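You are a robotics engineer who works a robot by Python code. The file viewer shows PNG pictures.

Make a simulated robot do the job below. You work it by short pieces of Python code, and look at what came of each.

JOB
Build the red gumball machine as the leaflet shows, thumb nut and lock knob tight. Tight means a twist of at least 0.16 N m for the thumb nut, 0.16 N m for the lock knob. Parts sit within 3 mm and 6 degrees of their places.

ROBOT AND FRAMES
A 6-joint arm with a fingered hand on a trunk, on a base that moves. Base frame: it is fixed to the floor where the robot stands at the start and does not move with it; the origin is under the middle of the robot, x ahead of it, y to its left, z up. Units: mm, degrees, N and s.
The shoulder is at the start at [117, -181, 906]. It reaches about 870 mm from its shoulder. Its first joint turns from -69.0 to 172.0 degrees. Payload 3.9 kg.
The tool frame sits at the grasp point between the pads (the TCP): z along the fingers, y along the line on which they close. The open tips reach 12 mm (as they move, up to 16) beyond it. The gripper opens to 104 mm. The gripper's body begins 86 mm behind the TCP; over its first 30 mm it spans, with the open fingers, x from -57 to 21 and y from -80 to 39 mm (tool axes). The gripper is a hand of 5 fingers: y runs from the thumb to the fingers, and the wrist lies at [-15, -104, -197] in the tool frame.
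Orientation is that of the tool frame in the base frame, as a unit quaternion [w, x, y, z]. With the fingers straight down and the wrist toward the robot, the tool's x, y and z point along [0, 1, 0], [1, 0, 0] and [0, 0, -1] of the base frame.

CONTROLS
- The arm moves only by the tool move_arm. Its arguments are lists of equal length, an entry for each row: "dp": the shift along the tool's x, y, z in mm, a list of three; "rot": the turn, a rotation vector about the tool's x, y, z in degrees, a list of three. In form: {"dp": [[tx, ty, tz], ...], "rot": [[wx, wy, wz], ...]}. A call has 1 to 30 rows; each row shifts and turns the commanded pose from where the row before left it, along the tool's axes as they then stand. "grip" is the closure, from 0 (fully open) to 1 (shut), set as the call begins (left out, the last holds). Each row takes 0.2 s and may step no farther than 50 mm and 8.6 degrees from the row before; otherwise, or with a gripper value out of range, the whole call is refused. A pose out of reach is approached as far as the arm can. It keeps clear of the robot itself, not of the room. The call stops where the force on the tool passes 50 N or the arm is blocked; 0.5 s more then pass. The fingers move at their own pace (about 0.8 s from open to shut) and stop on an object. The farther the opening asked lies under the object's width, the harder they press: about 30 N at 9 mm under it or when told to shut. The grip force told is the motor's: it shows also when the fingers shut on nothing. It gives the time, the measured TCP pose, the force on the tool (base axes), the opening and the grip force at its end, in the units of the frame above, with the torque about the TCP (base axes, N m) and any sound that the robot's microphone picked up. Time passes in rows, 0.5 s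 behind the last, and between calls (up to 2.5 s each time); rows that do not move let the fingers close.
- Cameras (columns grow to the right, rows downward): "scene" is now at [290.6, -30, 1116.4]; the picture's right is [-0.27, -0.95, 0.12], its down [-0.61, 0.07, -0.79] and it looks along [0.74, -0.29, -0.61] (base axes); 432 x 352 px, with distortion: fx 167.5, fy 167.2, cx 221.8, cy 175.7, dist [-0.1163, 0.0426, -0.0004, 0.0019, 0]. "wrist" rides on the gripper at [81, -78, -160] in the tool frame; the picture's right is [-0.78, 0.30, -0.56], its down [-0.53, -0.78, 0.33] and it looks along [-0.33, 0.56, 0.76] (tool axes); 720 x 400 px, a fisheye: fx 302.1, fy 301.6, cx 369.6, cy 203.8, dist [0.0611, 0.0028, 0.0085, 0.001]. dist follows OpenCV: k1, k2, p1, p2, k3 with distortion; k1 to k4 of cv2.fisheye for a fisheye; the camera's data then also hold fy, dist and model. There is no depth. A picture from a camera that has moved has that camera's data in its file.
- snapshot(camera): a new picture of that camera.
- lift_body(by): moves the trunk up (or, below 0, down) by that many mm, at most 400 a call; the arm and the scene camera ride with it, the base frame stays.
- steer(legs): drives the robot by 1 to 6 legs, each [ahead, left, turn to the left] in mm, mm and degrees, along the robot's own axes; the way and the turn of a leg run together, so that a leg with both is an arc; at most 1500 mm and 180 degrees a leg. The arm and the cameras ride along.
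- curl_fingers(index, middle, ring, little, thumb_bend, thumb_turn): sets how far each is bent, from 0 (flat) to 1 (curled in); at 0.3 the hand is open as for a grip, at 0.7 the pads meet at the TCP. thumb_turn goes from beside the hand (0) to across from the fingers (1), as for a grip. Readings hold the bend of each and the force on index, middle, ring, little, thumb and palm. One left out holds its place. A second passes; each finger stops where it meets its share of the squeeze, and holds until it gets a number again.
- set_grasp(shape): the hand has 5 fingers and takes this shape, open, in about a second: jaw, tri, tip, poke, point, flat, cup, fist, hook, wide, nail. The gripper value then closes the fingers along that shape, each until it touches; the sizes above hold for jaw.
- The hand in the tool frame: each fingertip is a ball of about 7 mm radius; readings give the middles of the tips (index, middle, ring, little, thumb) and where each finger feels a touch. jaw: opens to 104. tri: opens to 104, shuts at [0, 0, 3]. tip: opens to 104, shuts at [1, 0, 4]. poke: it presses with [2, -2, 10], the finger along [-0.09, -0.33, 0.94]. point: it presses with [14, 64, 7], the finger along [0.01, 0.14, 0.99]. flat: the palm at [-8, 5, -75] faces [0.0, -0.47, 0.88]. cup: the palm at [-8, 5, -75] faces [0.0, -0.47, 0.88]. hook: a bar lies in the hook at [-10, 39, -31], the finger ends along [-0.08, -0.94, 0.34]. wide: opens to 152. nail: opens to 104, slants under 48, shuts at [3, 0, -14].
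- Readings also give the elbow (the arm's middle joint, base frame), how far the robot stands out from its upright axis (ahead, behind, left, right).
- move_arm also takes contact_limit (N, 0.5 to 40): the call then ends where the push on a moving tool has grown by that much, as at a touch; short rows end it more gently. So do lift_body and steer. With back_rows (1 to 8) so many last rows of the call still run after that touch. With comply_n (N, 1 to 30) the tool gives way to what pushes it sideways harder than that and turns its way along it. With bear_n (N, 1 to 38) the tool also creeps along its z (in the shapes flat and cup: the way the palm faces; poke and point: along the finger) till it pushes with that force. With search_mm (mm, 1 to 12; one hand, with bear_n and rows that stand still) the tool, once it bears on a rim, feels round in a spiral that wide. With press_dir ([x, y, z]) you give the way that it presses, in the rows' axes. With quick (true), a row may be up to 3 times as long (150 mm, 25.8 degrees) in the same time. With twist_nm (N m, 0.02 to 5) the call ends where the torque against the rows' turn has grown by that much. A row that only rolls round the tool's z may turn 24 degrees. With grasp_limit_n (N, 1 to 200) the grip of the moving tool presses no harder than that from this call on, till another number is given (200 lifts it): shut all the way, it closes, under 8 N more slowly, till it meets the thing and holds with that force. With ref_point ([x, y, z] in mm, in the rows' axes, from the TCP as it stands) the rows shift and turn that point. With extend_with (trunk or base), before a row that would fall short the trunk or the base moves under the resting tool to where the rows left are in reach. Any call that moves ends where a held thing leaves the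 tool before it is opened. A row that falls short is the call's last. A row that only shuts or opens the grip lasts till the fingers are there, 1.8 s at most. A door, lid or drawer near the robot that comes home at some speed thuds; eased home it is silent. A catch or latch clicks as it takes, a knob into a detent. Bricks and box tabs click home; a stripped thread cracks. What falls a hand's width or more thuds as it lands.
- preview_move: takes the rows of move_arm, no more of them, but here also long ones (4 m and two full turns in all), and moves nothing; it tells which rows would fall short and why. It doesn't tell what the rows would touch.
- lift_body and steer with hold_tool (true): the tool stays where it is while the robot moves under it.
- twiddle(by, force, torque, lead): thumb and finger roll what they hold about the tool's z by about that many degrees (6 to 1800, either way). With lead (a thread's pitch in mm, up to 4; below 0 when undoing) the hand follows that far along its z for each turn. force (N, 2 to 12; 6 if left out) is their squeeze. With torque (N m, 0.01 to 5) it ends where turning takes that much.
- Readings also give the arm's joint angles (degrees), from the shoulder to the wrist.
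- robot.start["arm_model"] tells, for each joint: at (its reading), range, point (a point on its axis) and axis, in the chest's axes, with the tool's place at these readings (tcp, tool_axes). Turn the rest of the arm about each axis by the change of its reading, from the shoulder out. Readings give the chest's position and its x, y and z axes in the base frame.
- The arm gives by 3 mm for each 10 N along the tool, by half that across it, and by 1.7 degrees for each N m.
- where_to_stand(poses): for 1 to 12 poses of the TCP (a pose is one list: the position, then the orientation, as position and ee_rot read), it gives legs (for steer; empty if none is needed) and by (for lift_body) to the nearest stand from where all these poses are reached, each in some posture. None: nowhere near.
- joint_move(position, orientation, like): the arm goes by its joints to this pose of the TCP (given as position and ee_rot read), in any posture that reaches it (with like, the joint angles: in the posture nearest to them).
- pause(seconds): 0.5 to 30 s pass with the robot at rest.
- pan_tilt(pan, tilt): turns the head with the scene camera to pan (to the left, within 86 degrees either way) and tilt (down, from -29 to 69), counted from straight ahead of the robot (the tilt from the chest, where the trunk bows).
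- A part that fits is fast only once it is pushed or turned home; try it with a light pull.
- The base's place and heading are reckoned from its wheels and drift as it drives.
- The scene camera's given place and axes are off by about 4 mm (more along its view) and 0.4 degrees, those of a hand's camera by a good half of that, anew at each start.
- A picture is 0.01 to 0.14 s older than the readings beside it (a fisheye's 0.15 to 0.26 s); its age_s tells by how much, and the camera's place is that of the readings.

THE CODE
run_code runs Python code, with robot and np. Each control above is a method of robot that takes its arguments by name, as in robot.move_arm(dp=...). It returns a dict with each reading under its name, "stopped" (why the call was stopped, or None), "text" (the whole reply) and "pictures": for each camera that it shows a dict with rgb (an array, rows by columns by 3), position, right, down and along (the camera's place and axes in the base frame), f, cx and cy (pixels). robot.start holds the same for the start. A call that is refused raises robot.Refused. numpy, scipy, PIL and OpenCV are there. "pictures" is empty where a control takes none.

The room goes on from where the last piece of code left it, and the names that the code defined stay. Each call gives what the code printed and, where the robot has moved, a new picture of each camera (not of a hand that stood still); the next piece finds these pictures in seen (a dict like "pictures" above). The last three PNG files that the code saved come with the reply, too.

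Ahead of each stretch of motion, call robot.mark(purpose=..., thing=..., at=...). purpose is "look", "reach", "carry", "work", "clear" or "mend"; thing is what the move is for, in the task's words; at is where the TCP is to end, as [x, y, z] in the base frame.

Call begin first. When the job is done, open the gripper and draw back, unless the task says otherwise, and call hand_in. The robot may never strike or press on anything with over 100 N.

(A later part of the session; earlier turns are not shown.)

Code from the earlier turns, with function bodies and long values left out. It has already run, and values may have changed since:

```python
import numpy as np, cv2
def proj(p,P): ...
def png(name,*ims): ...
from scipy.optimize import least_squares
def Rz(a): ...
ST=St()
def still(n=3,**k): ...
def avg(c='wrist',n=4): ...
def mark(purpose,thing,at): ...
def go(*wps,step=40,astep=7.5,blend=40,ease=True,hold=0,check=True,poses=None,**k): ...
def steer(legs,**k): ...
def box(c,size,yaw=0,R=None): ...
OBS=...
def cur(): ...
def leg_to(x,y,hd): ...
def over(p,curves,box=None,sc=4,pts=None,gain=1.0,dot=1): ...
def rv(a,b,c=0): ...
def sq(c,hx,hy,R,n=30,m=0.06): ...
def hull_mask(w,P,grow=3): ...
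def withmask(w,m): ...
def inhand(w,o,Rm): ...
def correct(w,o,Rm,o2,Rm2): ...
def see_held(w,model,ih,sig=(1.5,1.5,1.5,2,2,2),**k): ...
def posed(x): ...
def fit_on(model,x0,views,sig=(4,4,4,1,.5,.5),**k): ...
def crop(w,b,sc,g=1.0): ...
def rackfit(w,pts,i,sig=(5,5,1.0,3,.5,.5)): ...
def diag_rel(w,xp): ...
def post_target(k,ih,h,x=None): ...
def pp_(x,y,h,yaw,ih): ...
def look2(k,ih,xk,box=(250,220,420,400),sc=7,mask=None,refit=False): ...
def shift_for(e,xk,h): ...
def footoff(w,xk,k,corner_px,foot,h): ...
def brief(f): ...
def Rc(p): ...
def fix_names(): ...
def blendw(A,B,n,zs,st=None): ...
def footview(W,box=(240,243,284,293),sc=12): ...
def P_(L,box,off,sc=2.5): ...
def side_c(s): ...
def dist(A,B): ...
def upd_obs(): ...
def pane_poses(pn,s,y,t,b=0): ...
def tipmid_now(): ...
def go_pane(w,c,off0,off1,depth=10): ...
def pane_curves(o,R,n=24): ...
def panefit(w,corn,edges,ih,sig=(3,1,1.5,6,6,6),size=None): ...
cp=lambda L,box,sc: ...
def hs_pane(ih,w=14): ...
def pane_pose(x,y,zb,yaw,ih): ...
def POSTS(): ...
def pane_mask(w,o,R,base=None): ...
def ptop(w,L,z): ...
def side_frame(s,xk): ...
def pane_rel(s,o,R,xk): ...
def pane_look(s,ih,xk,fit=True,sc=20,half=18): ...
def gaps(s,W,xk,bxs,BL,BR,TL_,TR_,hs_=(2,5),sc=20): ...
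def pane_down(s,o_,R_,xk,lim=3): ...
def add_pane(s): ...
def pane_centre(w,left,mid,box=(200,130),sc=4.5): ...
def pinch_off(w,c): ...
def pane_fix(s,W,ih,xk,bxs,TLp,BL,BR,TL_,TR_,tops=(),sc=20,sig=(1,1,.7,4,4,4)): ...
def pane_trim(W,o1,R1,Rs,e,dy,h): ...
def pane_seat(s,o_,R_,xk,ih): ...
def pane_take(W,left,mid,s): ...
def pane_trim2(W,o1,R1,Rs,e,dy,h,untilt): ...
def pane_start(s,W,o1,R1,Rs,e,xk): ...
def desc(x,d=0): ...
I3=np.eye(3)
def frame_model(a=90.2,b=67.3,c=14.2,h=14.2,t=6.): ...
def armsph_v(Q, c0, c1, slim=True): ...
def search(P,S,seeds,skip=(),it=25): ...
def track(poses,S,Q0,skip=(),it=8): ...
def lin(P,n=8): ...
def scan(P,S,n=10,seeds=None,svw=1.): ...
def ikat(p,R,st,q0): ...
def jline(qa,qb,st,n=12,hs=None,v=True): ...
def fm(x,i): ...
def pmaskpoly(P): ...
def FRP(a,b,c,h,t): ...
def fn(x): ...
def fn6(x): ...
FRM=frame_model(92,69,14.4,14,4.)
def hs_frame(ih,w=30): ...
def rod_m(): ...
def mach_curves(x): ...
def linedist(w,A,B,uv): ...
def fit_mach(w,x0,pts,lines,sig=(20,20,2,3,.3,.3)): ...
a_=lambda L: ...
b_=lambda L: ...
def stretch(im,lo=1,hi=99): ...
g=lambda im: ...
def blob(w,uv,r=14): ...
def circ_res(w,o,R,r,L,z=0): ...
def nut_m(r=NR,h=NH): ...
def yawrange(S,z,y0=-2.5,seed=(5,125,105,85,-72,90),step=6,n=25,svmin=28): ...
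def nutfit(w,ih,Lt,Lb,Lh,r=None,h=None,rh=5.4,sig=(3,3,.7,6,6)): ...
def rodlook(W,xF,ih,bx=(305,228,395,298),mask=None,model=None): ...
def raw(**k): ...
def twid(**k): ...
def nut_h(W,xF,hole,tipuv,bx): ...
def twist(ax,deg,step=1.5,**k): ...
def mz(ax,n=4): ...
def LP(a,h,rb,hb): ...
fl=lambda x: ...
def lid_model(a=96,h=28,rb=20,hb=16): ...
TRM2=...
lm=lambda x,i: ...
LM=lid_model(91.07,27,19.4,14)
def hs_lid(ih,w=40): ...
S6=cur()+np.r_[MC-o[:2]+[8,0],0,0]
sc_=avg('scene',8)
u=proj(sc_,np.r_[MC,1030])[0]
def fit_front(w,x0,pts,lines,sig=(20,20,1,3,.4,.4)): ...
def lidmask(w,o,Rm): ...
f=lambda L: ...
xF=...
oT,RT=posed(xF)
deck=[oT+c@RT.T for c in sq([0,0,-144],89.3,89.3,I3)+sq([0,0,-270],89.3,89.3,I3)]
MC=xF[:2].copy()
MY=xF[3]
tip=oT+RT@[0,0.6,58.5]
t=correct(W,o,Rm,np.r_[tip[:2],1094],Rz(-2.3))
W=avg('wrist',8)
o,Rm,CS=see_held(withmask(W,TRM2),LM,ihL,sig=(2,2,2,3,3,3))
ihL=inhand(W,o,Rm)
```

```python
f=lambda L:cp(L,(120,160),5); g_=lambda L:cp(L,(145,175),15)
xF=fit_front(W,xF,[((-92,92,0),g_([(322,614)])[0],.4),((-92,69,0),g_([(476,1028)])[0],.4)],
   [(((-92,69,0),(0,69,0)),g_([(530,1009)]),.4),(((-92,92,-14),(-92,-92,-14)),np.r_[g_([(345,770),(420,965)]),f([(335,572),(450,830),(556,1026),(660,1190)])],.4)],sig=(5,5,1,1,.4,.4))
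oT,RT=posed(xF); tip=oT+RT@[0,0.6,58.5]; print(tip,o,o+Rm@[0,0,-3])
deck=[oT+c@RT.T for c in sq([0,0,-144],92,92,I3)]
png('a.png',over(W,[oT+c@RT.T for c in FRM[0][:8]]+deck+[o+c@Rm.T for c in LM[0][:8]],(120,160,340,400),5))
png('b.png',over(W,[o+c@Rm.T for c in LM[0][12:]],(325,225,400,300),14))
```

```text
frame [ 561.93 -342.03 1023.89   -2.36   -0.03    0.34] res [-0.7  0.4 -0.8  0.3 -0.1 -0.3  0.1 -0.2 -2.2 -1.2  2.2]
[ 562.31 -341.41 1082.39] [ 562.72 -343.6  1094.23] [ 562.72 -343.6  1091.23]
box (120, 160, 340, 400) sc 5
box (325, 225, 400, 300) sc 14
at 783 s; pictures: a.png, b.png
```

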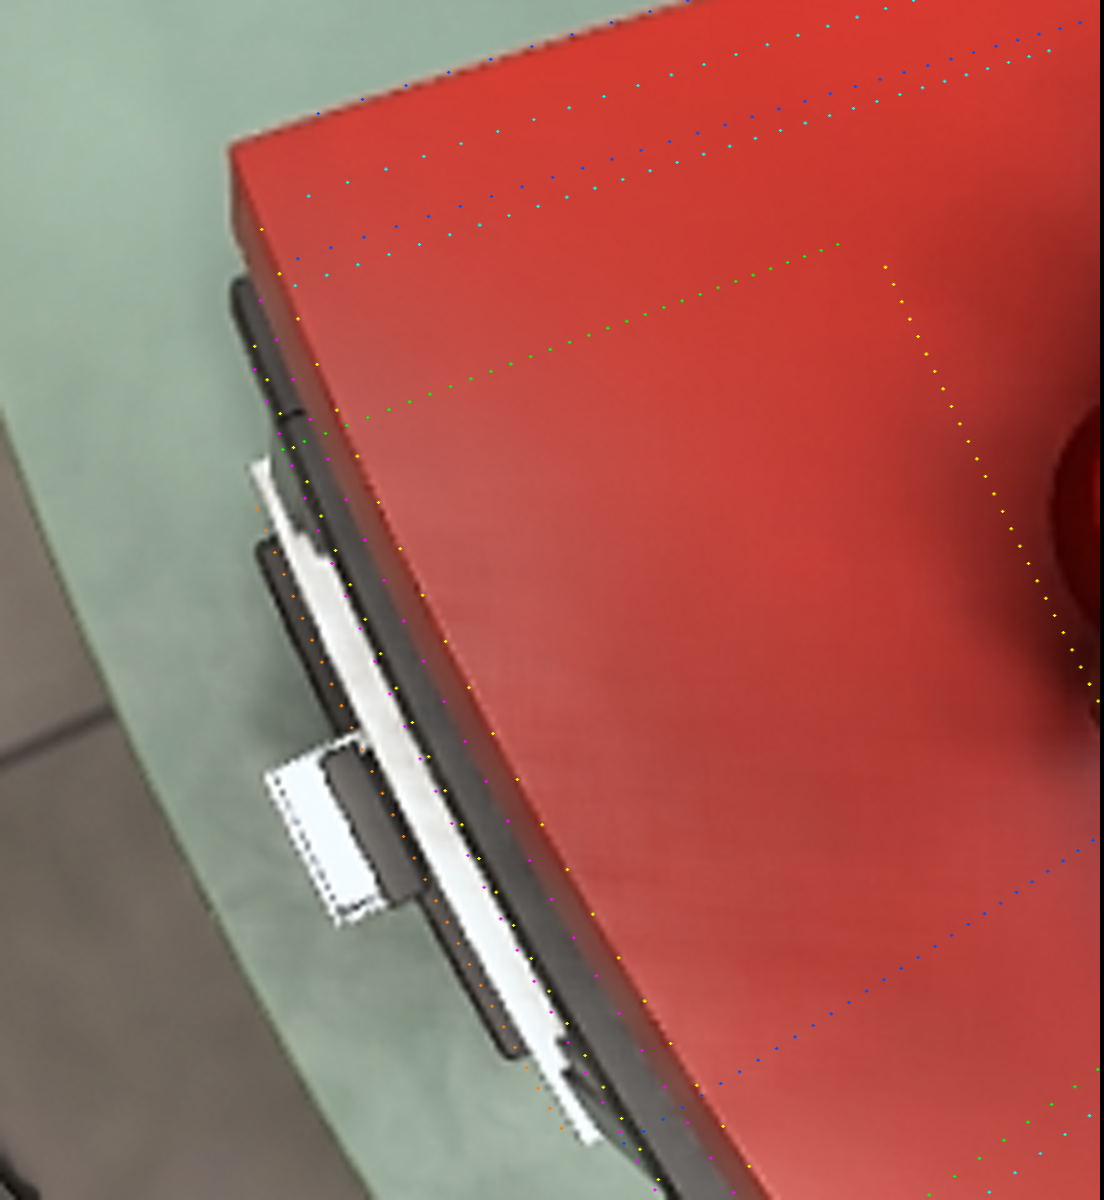

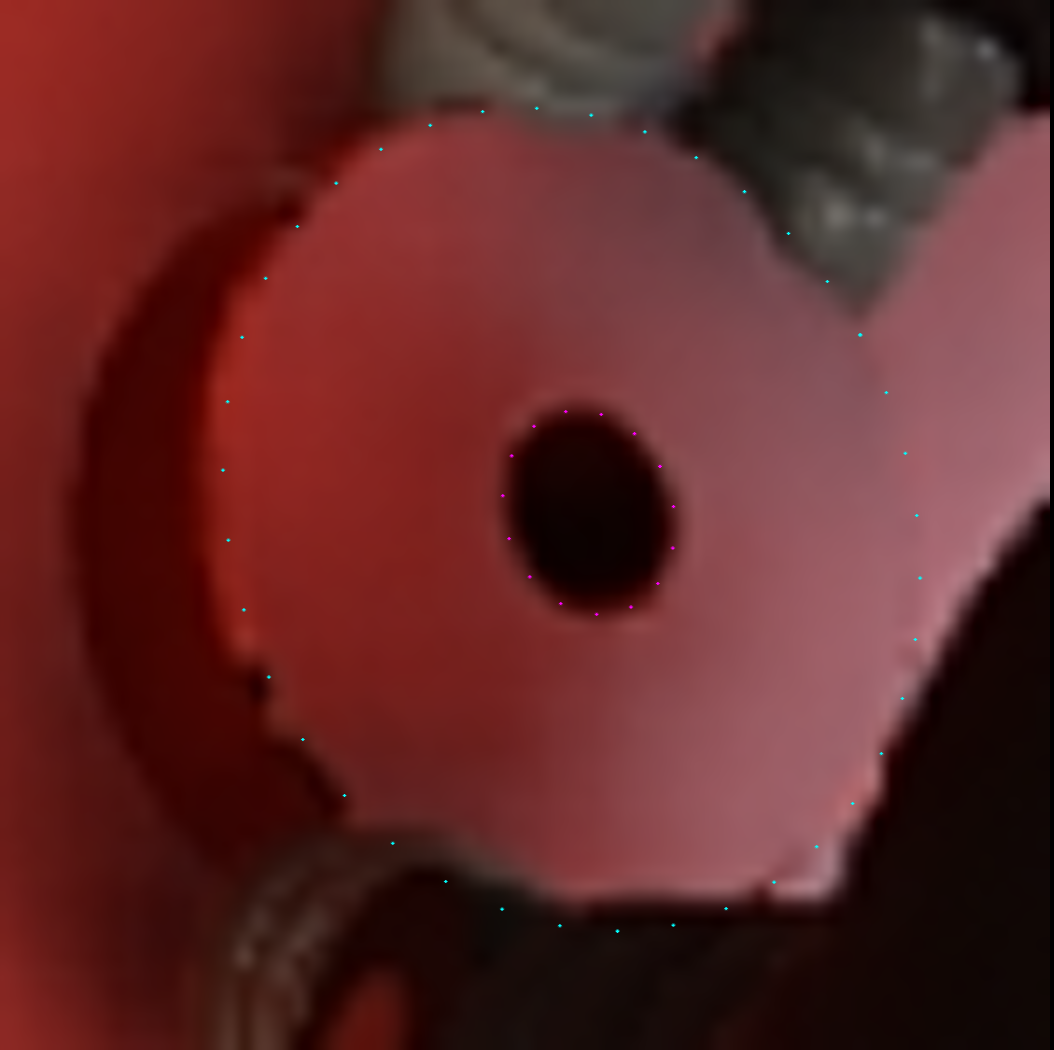

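```python
p0=ST.p.copy(); d=np.array([-0.4,2.1,0]); mark('carry','lid',p0+d+[0,0,-22])
r=go((p0+d+[0,0,-2],ST.R),(p0+d+[0,0,-24],ST.R),step=2,blend=.5,contact_limit=2.5); print(ST.p-p0)
W=avg('wrist',8); WL7=W; o,Rm,CS=see_held(withmask(W,TRM2),LM,ihL,sig=(2,2,2,3,3,3)); print(inhand(W,o,Rm)[0])
png('a.png',np.array(crop(W,(120,160,340,400),5))); png('b.png',np.array(crop(W,(325,225,400,300),14)))
```

```text
t 786.1 stop stopped in row 11: the force on the tool changed by as much as was asked; the commanded pose now lies on the row's line, as far along as the tool got | p [ 561.7 -337.5 1094. ] err [1.06 2.51 7.61] rerr [-0.34  0.09  0.14] | F [-1.0, 1.0, -2.9] M [0.01, -0.01, -0.03] | w 29.1 gf 14.1 [7.4, 8.2, 0.0, 0.0, 13.4, 0.0] | q [8.5, 127.2, 0.0, 102.2, 99.6, -52.7, 45.7]
   > touch: [[7.0, 16.1, 4.6], [-8.0, 16.4, 2.8], -, -, [-2.3, -19.6, 3.5]]
   > joints allow a turn about the tool's z of: [50.0, -50.0]
   > stopped in row 11: the force on the tool changed by as much as was asked; the commanded pose now lies on the row's line, as far along as the tool got
[  0.66   4.61 -16.39]
x [-0.1  -0.09  0.52  0.11 -0.08 -0.91] 
 sd [0.09 0.16 0.18 0.18 0.22 0.09] n [97] mad [0.13]
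held [ 562.57 -338.88 1081.04] [ 0.16  0.01 -1.1 ]
[-2.03 -0.23 13.82]
at 786 s; pictures: scene, wrist, a.png, b.png
```

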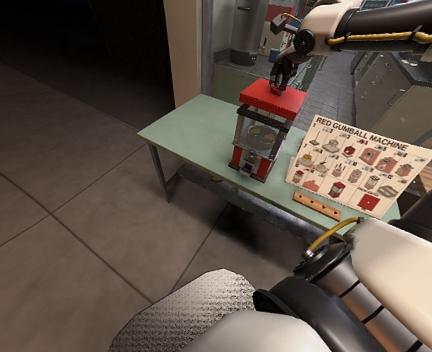

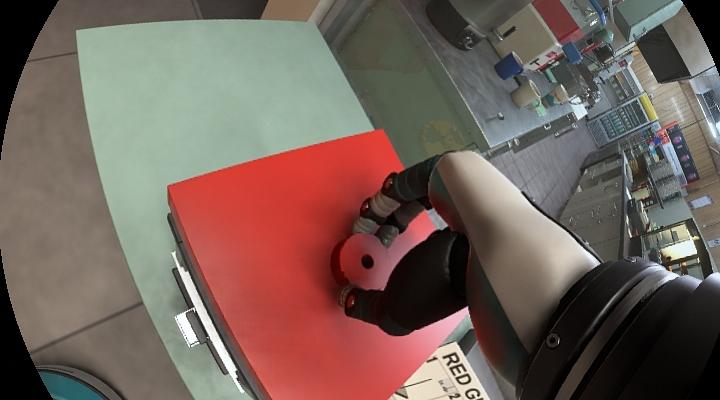

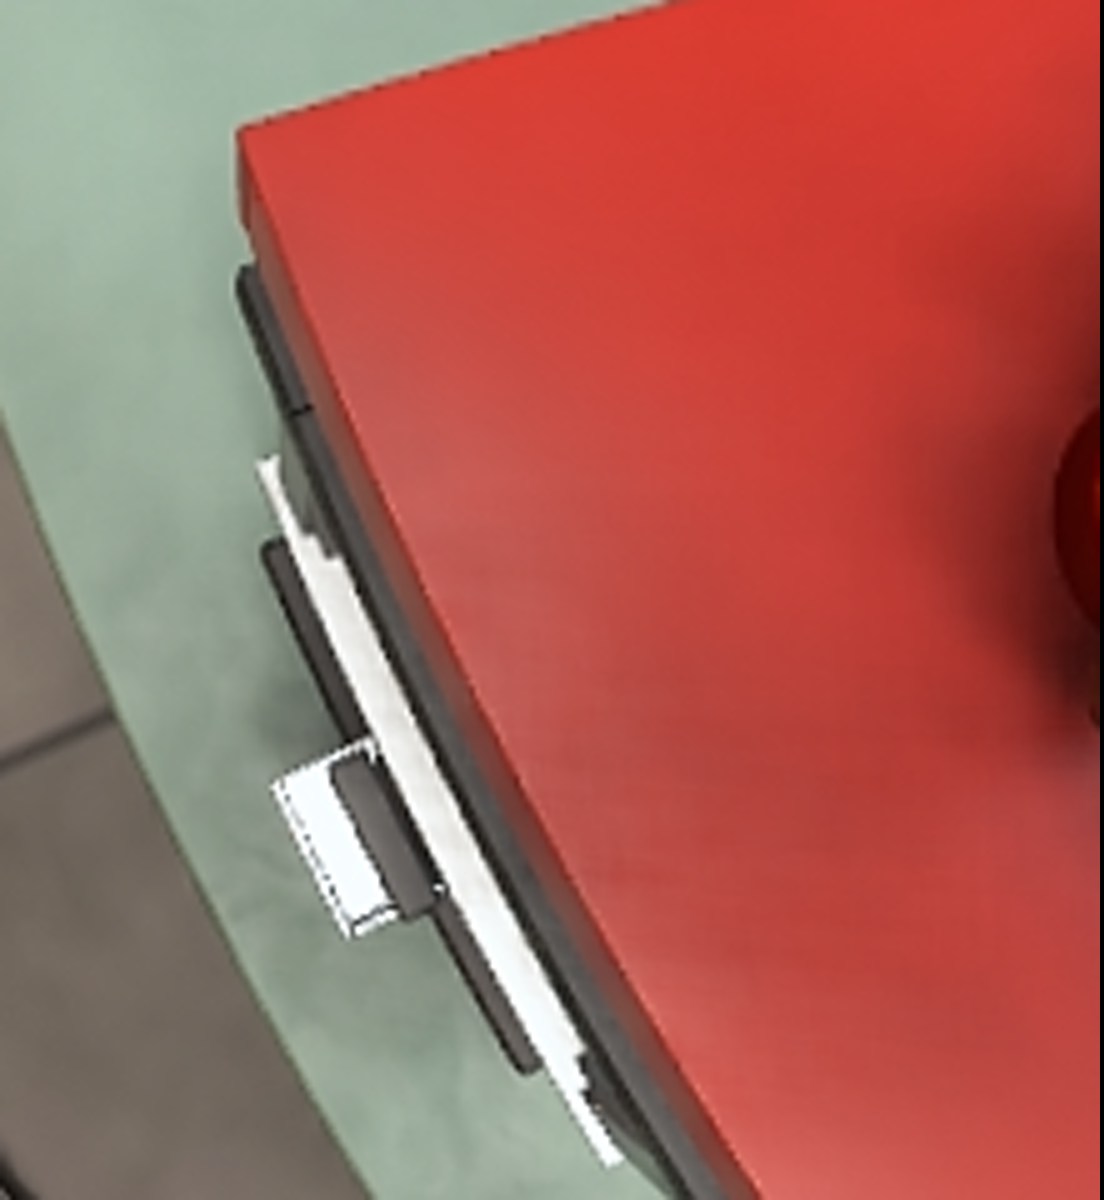

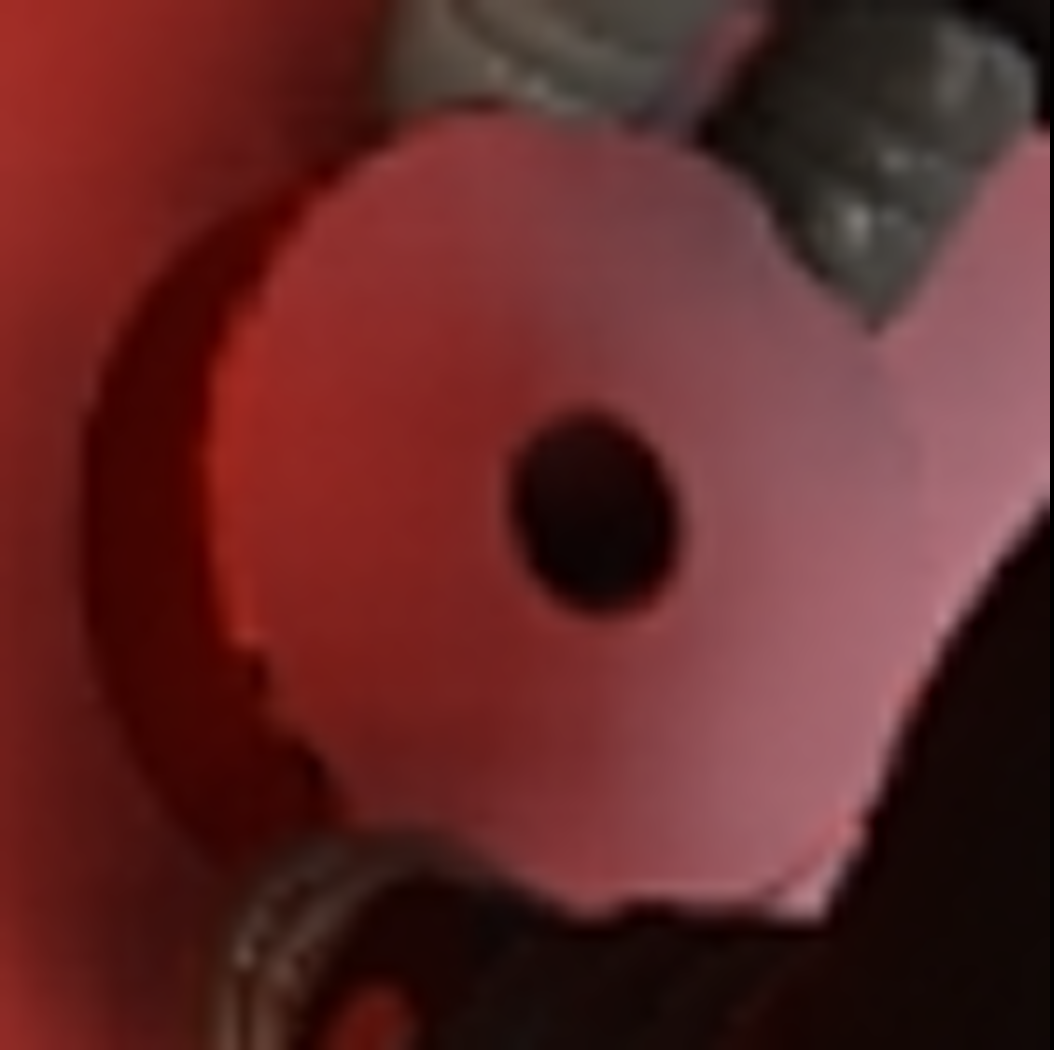

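```python
ihL=inhand(W,o,Rm)
png('b.png',np.array(crop(W,(145,175,205,245),15)))
xq,CS=fit_on(FRM,xF+[0,1,0,0,0,0],[withmask(W,lidmask(W,o,Rm))],sig=(3,3,.7,.5,.4,.4))
xF2=fit_front(W,xF,[((-92,92,0),f([(239,269)])[0],.4),((-92,69,0),f([(291,413)])[0],.4)],
   [(((-92,69,0),(0,69,0)),f([(309,407)]),.4),(((-92,92,-14),(-92,-92,-14)),f([(250,330),(280,405),(345,575),(460,830),(580,1043),(675,1185)]),.4)],sig=(5,5,1,1,.4,.4))
oT,RT=posed(xF2); tip=oT+RT@[0,0.6,58.5]; print(tip,o)
```

```text
x [ 555.28 -339.01 1023.5    -2.14   -0.43   -3.63] 
 sd [0.18 3.6  0.84 0.14 0.48 0.7 ] n [40] mad [0.1]
frame [ 562.42 -339.57 1023.76   -2.02   -0.09    0.45] res [-1.2 -0.2  0.1  0.4  0.1  0.4  1.1 -1.2 -3.5 -1.2  3.3]
[ 562.9  -338.87 1082.25] [ 562.57 -338.88 1081.04]
at 786 s; pictures: b.png
```

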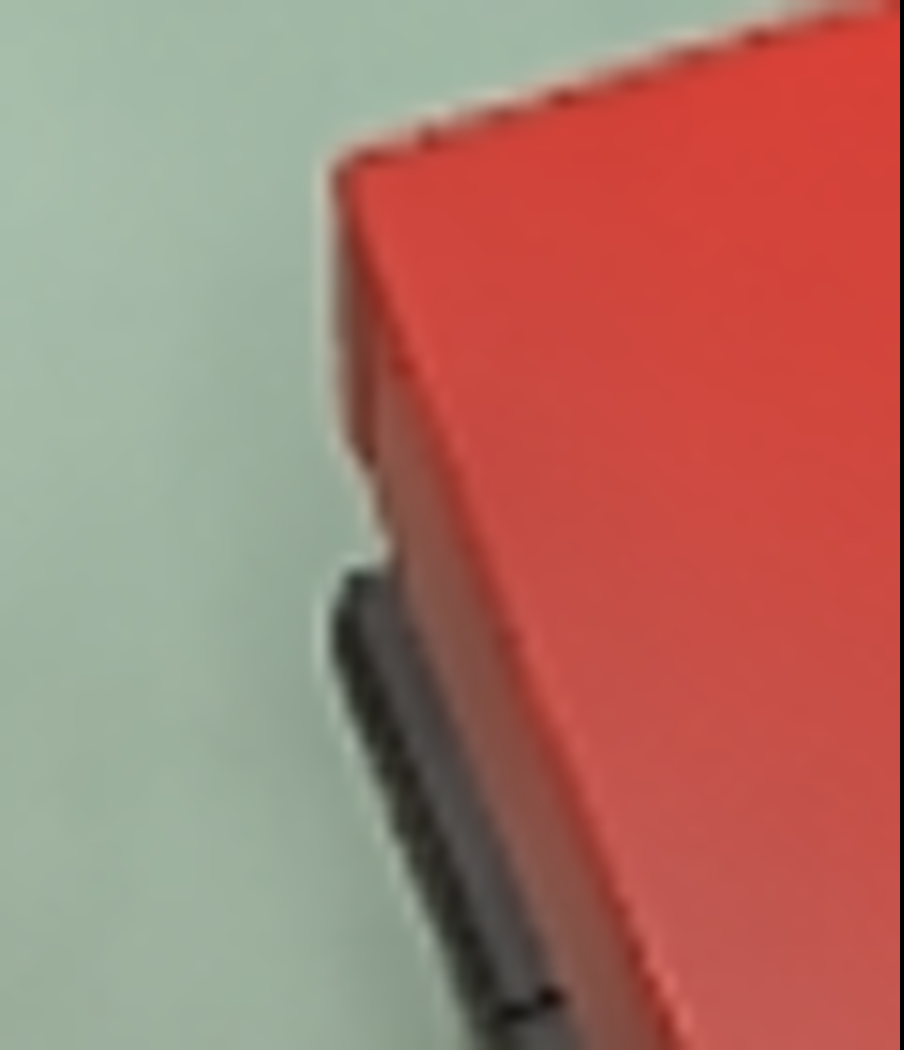

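```python
p0=ST.p.copy(); t=correct(W,o,Rm,o+[0,0,-22],Rz(-2.2)); mark('carry','lid',t[0]+[0,0,-8])
r=go(t,step=2.5,contact_limit=3,comply_n=1); print(ST.p-p0)
W=avg('wrist',8); WL8=W; o,Rm,CS=see_held(withmask(W,TRM2),LM,ihL,sig=(2,2,2,3,3,3)); print(inhand(W,o,Rm)[0])
png('a.png',np.array(crop(W,(120,160,340,400),5))); png('b.png',np.array(crop(W,(325,225,400,300),14)))
```

```text
t 787.1 stop stopped in row 3: the force on the tool changed by as much as was asked; the commanded pose now lies on the row's line, as far along as the tool got | p [ 562.3 -338.5 1093.3] err [ 0.57 -1.06 21.31] rerr [0.06 0.06 1.1 ] | F [-1.7, 1.4, -4.4] M [0.04, -0.01, -0.01] | w 29.0 gf 14.4 [7.3, 6.9, 0.0, 0.0, 13.5, 0.0] | q [8.5, 127.0, 0.0, 102.3, 99.5, -52.7, 45.7]
   > touch: [[7.1, 17.3, 3.5], [-7.8, 16.3, 4.3], -, -, [0.7, -19.9, 2.1]]
   > joints allow a turn about the tool's z of: [50.0, -50.0]
   > stopped in row 3: the force on the tool changed by as much as was asked; the commanded pose now lies on the row's line, as far along as the tool got
[ 0.6 -1.  -0.7]
x [ 0.07  0.61 -0.26  0.44  1.1  -1.29] 
 sd [0.09 0.23 0.19 0.24 0.21 0.09] n [99] mad [0.12]
held [ 562.68 -340.23 1078.77] [ 0.56  1.26 -2.46]
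[-1.31 -0.03 14.11]
at 787 s; pictures: scene, wrist, a.png, b.png
```

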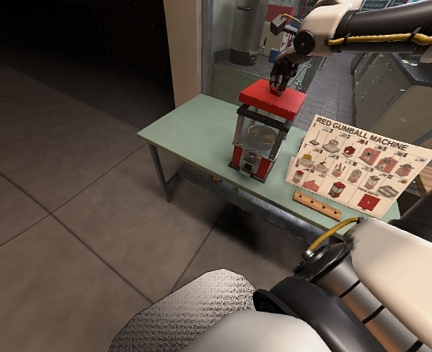

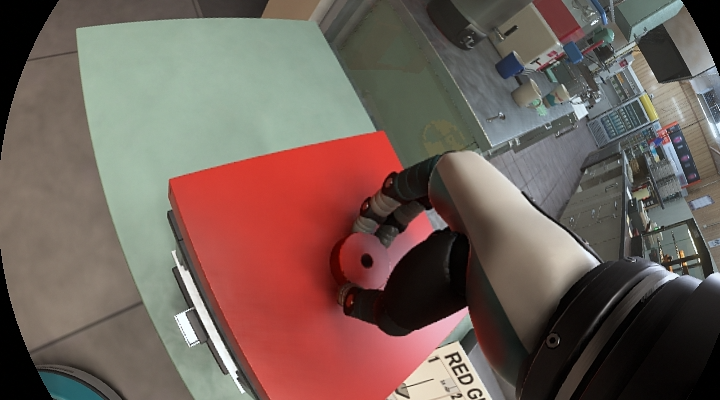

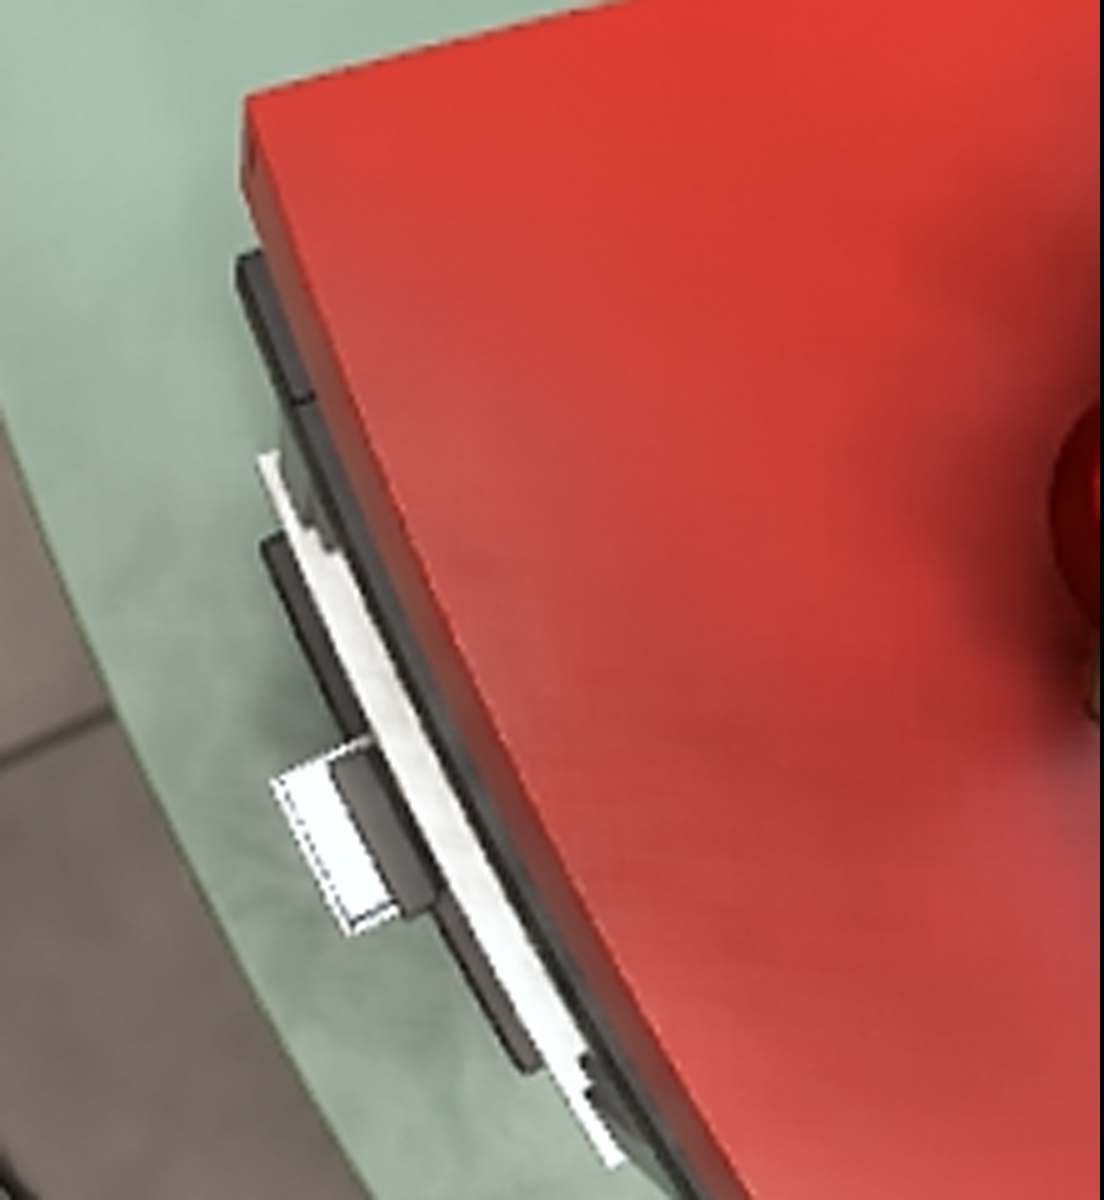

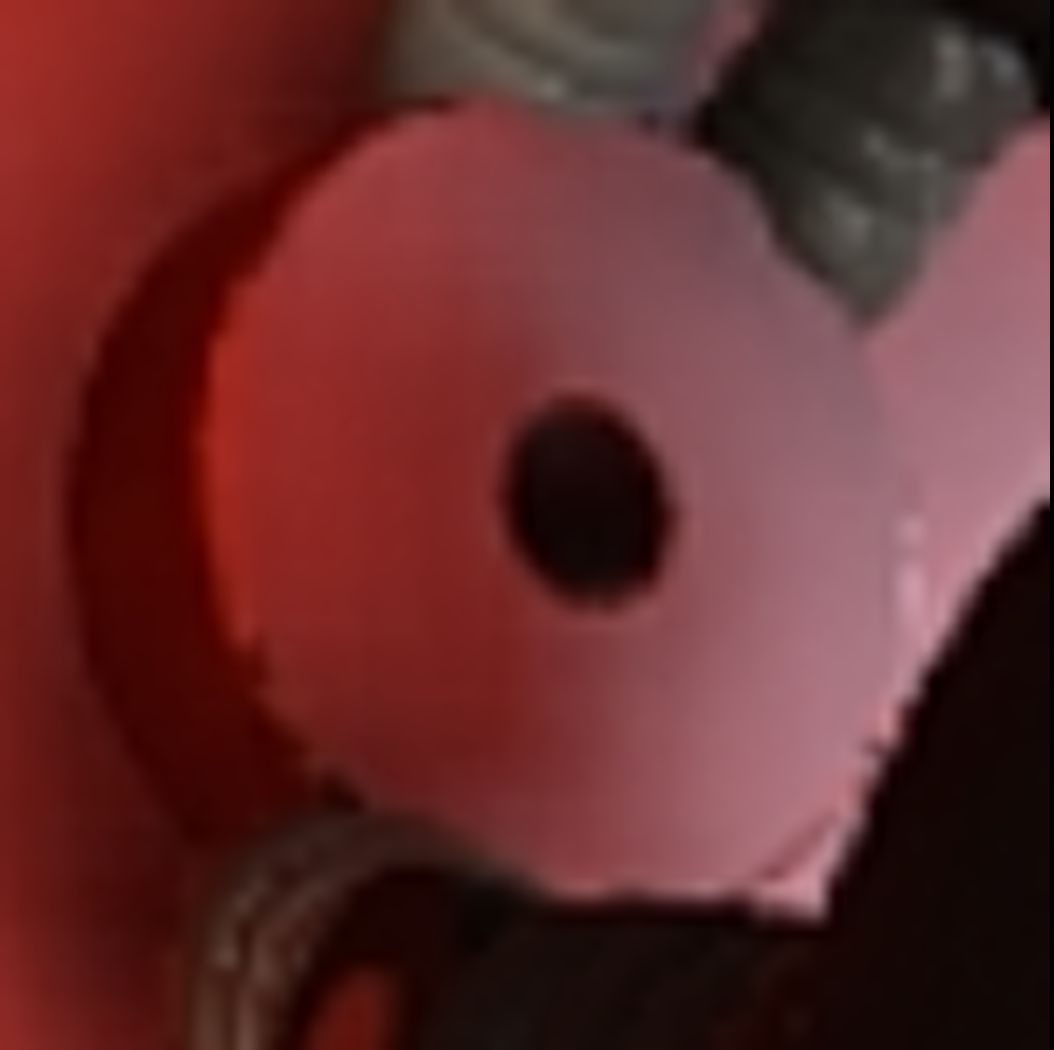

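```python
ihL=inhand(W,o,Rm); p0=ST.p.copy(); d=np.array([-0.9,1.0,0]); Rc_=rv(-.3,-.7)@ST.R
r=go((p0+d+[0,0,-.5],Rc_),(p0+d+[0,0,-22],Rc_),step=2,blend=.4,contact_limit=4); print(ST.p-p0)
W=avg('wrist',8); WL8=W; o,Rm,CS=see_held(withmask(W,TRM2),LM,ihL,sig=(2,2,2,3,3,3)); print(inhand(W,o,Rm)[0])
png('a.png',np.array(crop(W,(120,160,340,400),5))); png('b.png',np.array(crop(W,(325,225,400,300),14)))
```

```text
t 790.0 stop None | p [ 560.3 -337.4 1072. ] err [-1.1  0.1  0.7] rerr [ 0.18 -0.02  0.  ] | F [0.5, -0.5, -3.7] M [-0.05, 0.0, 0.01] | w 29.0 gf 14.0 [6.7, 7.6, 0.0, 0.0, 13.0, 0.0] | q [8.8, 123.0, 0.0, 105.3, 92.8, -53.7, 49.5]
   > touch: [[7.1, 17.0, 3.8], [-8.1, 16.6, 4.1], -, -, [-0.8, -19.1, 3.4]]
   > joints allow a turn about the tool's z of: [50.0, -50.0]
[ -0.9   1.  -22. ]
x [ 0.19 -0.15 -0.2  -0.33 -0.1   0.06] 
 sd [0.09 0.21 0.24 0.23 0.23 0.11] n [77] mad [0.13]
held [ 562.11 -339.74 1057.77] [-0.04  0.6  -2.41]
[-1.63  0.02 14.3 ]
at 790 s; pictures: scene, wrist, a.png, b.png
```

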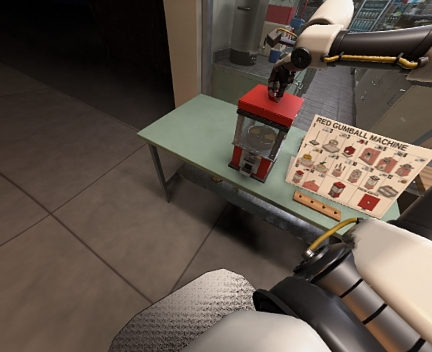

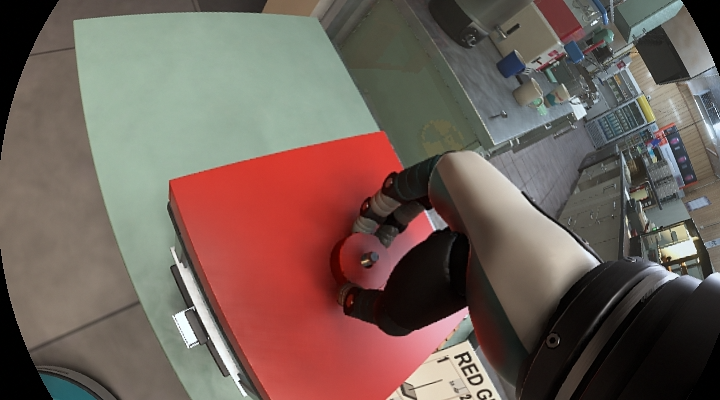

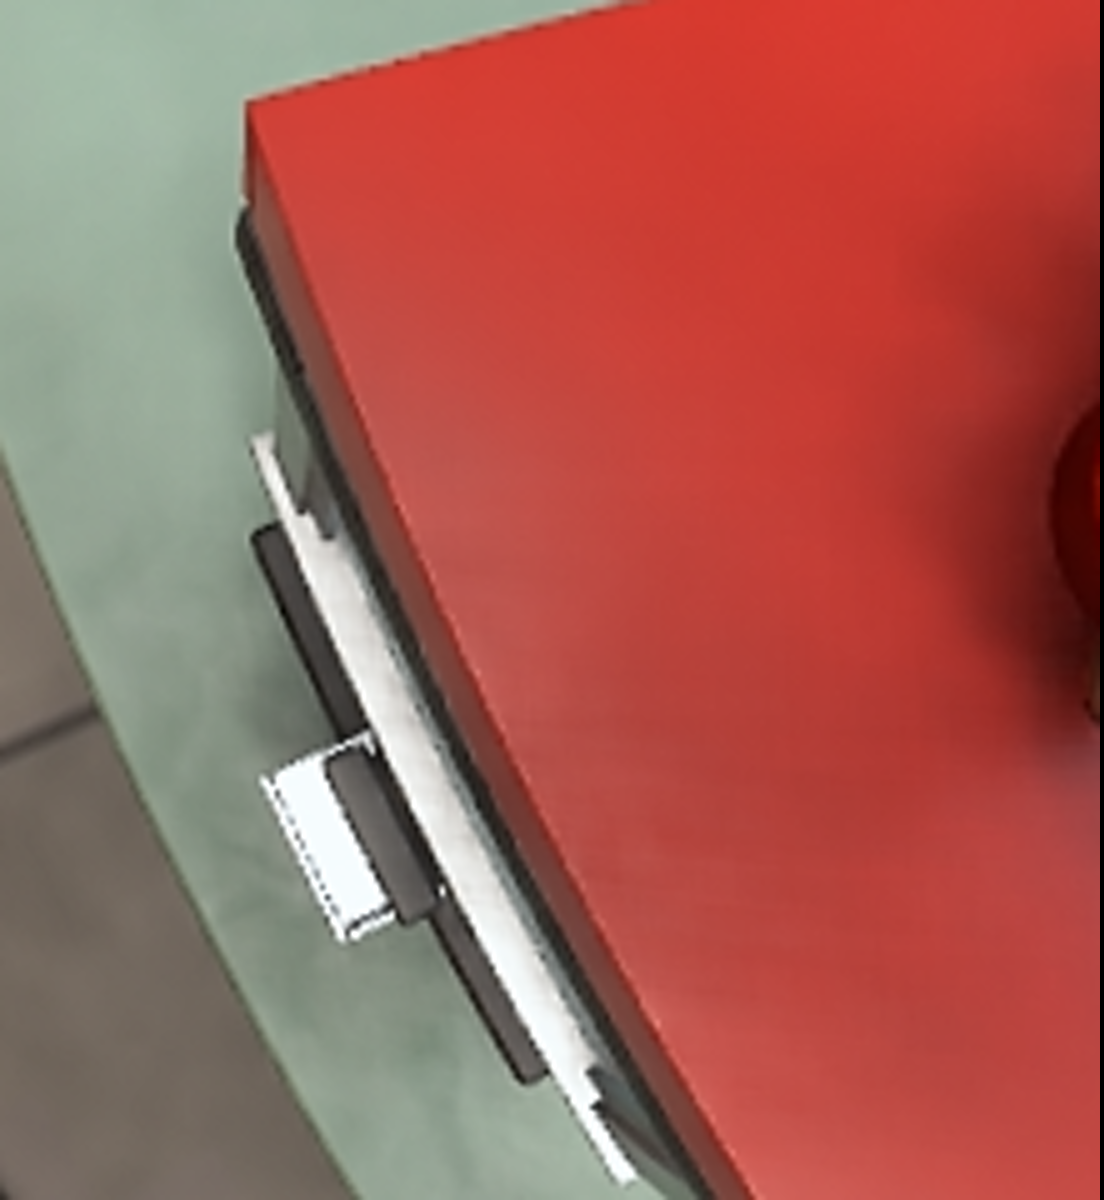

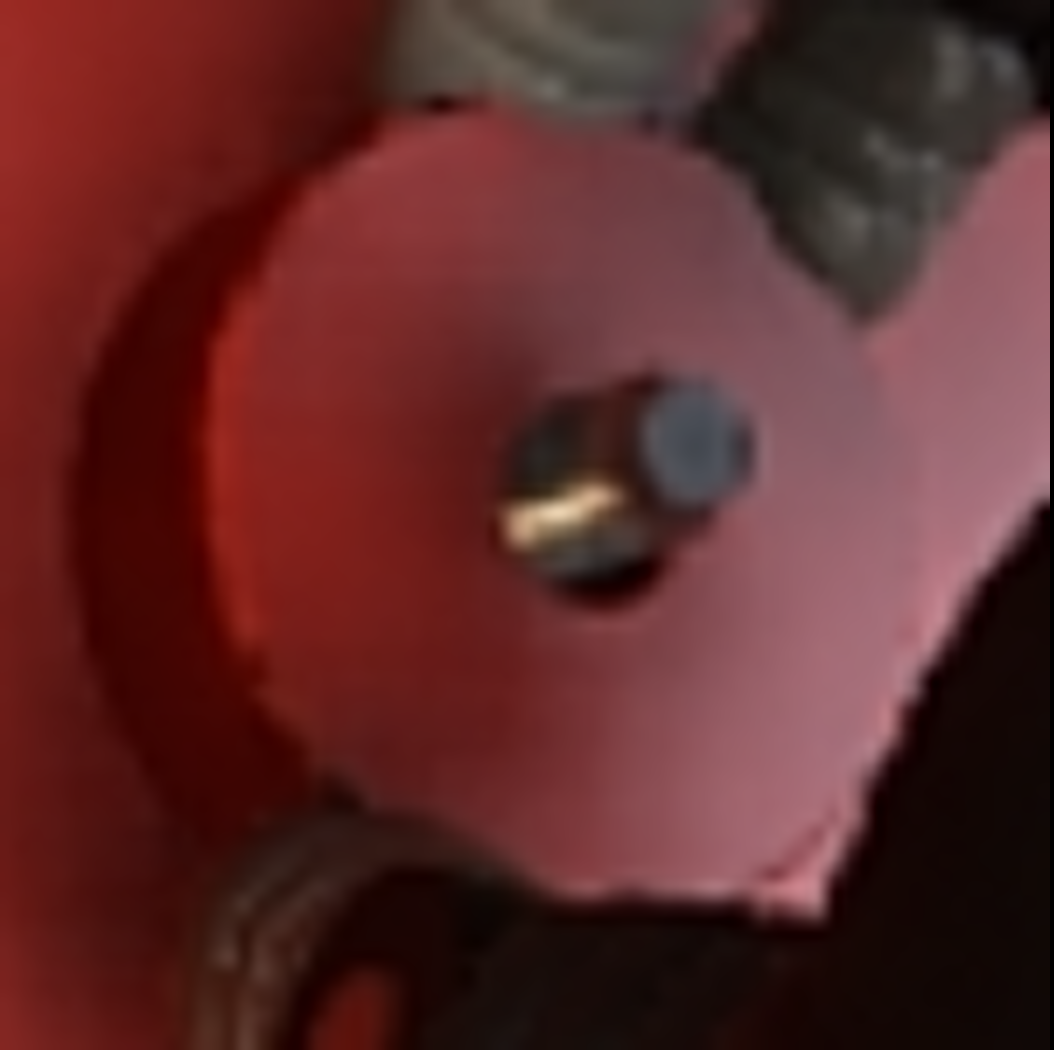

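```python
ihL=inhand(W,o,Rm); p0=ST.p.copy(); mark('carry','lid',p0+[0,0,-7])
r=go((p0+[0.2,0.2,-13],rv(0,-.4)@Rz(0.1)@ST.R),step=1.5,contact_limit=4); print(ST.p-p0)
W=avg('wrist',8); WL9=W; o,Rm,CS=see_held(withmask(W,TRM2),LM,ihL,sig=(2,2,2,3,3,3)); print(inhand(W,o,Rm)[0])
png('a.png',np.array(crop(W,(120,160,340,400),5)))
sc_=avg('scene',8); u=proj(sc_,np.r_[MC,1030])[0]; png('c.png',np.array(crop(sc_,(int(u[0])-45,int(u[1])-40,int(u[0])+45,int(u[1])+80),9)))
```

```text
t 791.9 stop stopped in row 7: the force on the tool changed by as much as was asked; the commanded pose now lies on the row's line, as far along as the tool got | p [ 562.5 -337.6 1069. ] err [ 0.9 -0.3 10.7] rerr [ 0.43  0.12 -0.09] | F [-0.8, 1.2, -2.4] M [-0.01, 0.06, -0.02] | w 29.1 gf 14.0 [7.2, 7.3, 0.0, 0.0, 13.6, 0.0] | q [8.9, 121.8, 0.0, 105.8, 91.0, -53.8, 50.2]
   > touch: [[7.0, 16.8, 4.4], [-8.0, 16.5, 4.5], -, -, [0.0, -18.5, 2.8]]
   > joints allow a turn about the tool's z of: [60.0, -50.0]
   > stopped in row 7: the force on the tool changed by as much as was asked; the commanded pose now lies on the row's line, as far along as the tool got
[ 1.1 -0.1 -2.3]
x [-0.04  0.26  0.17 -0.25 -0.18 -0.11] 
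 sd [0.09 0.17 0.19 0.19 0.28 0.1 ] n [78] mad [0.09]
held [ 564.37 -338.72 1053.59] [-0.02  0.04 -2.42]
[-1.47  0.13 14.12]
at 792 s; pictures: scene, wrist, a.png, c.png
```

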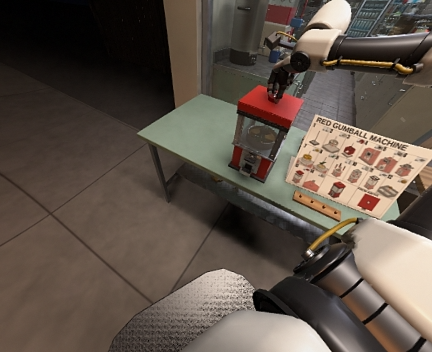

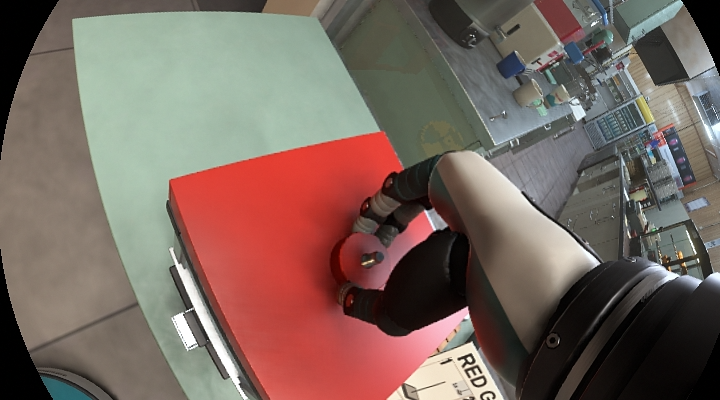

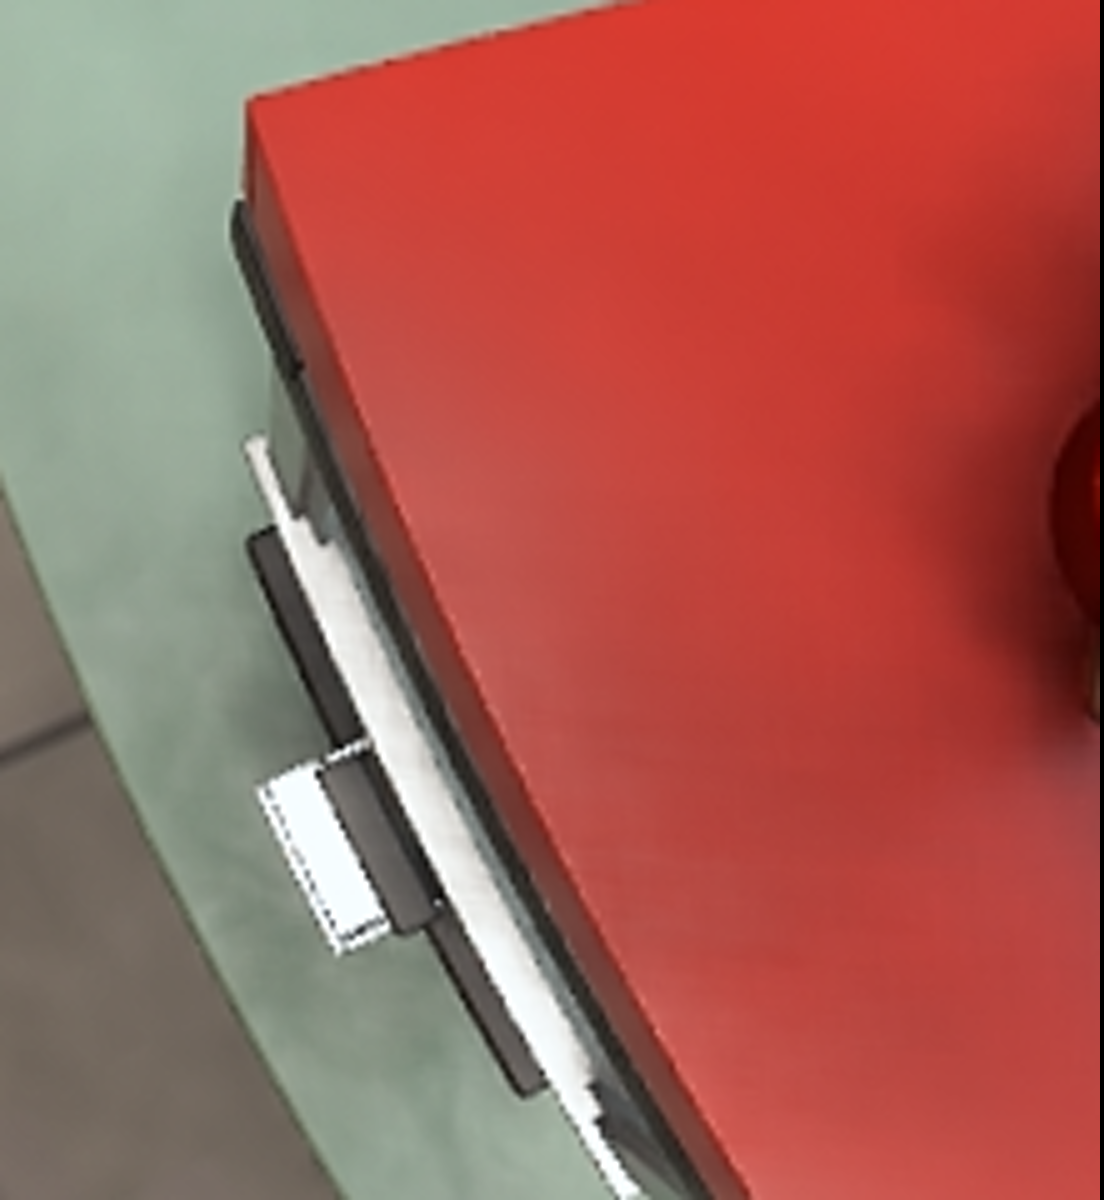

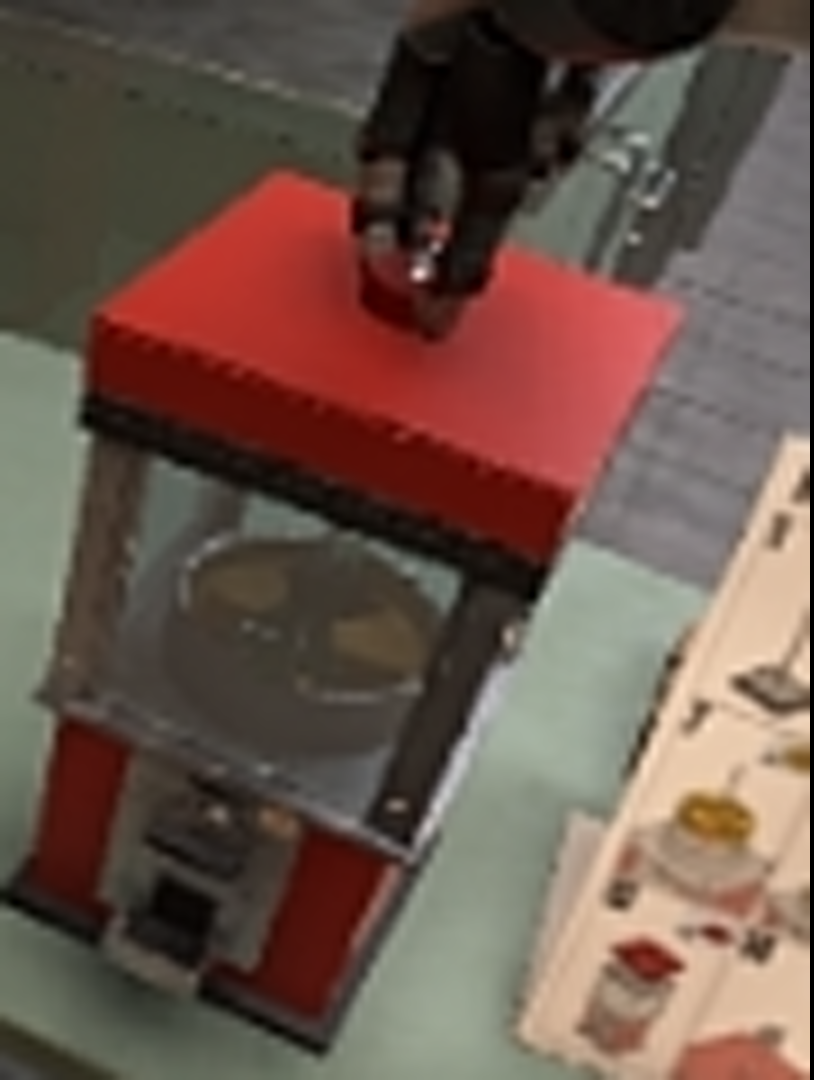

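```python
ihL=inhand(W,o,Rm); p0=np.array(ST.r['position']); mark('work','lid',p0+[0,0,-2])
r=still(8,bear_n=3,comply_n=1); print(np.array(r['position'])-p0)
W=avg('wrist',8); WL10=W; o,Rm,CS=see_held(withmask(W,TRM2),LM,ihL,sig=(2,2,2,3,3,3)); print(inhand(W,o,Rm)[0])
png('a.png',np.array(crop(W,(145,165,205,245),14)))
```

```text
t 793.7 stop None | p [ 562.4 -337.8 1068.9] err [-0.1 -0.2 -0.1] rerr [-0.46 -0.14 -0.01] | F [-1.4, 1.6, 0.7] M [0.03, 0.03, 0.03] | w 29.1 gf 13.9 [7.4, 7.5, 0.0, 0.0, 13.9, 0.1] | q [8.6, 122.1, 0.0, 105.8, 91.0, -53.8, 50.2]
   > mean force: [-0.98, 0.76, -0.57]
   > touch: [[7.3, 16.7, 4.0], [-8.8, 16.5, 3.6], -, -, [0.0, -18.7, 2.8]]
   > joints allow a turn about the tool's z of: [60.0, -50.0]
[-0.1 -0.2 -0.1]
x [ 0.06 -0.13  0.06  0.45  0.51 -0.06] 
 sd [0.09 0.23 0.2  0.24 0.27 0.1 ] n [76] mad [0.11]
held [ 563.19 -338.25 1053.72] [ 0.01  0.39 -2.43]
[-1.45  0.07 14.08]
at 794 s; pictures: scene, wrist, a.png
```

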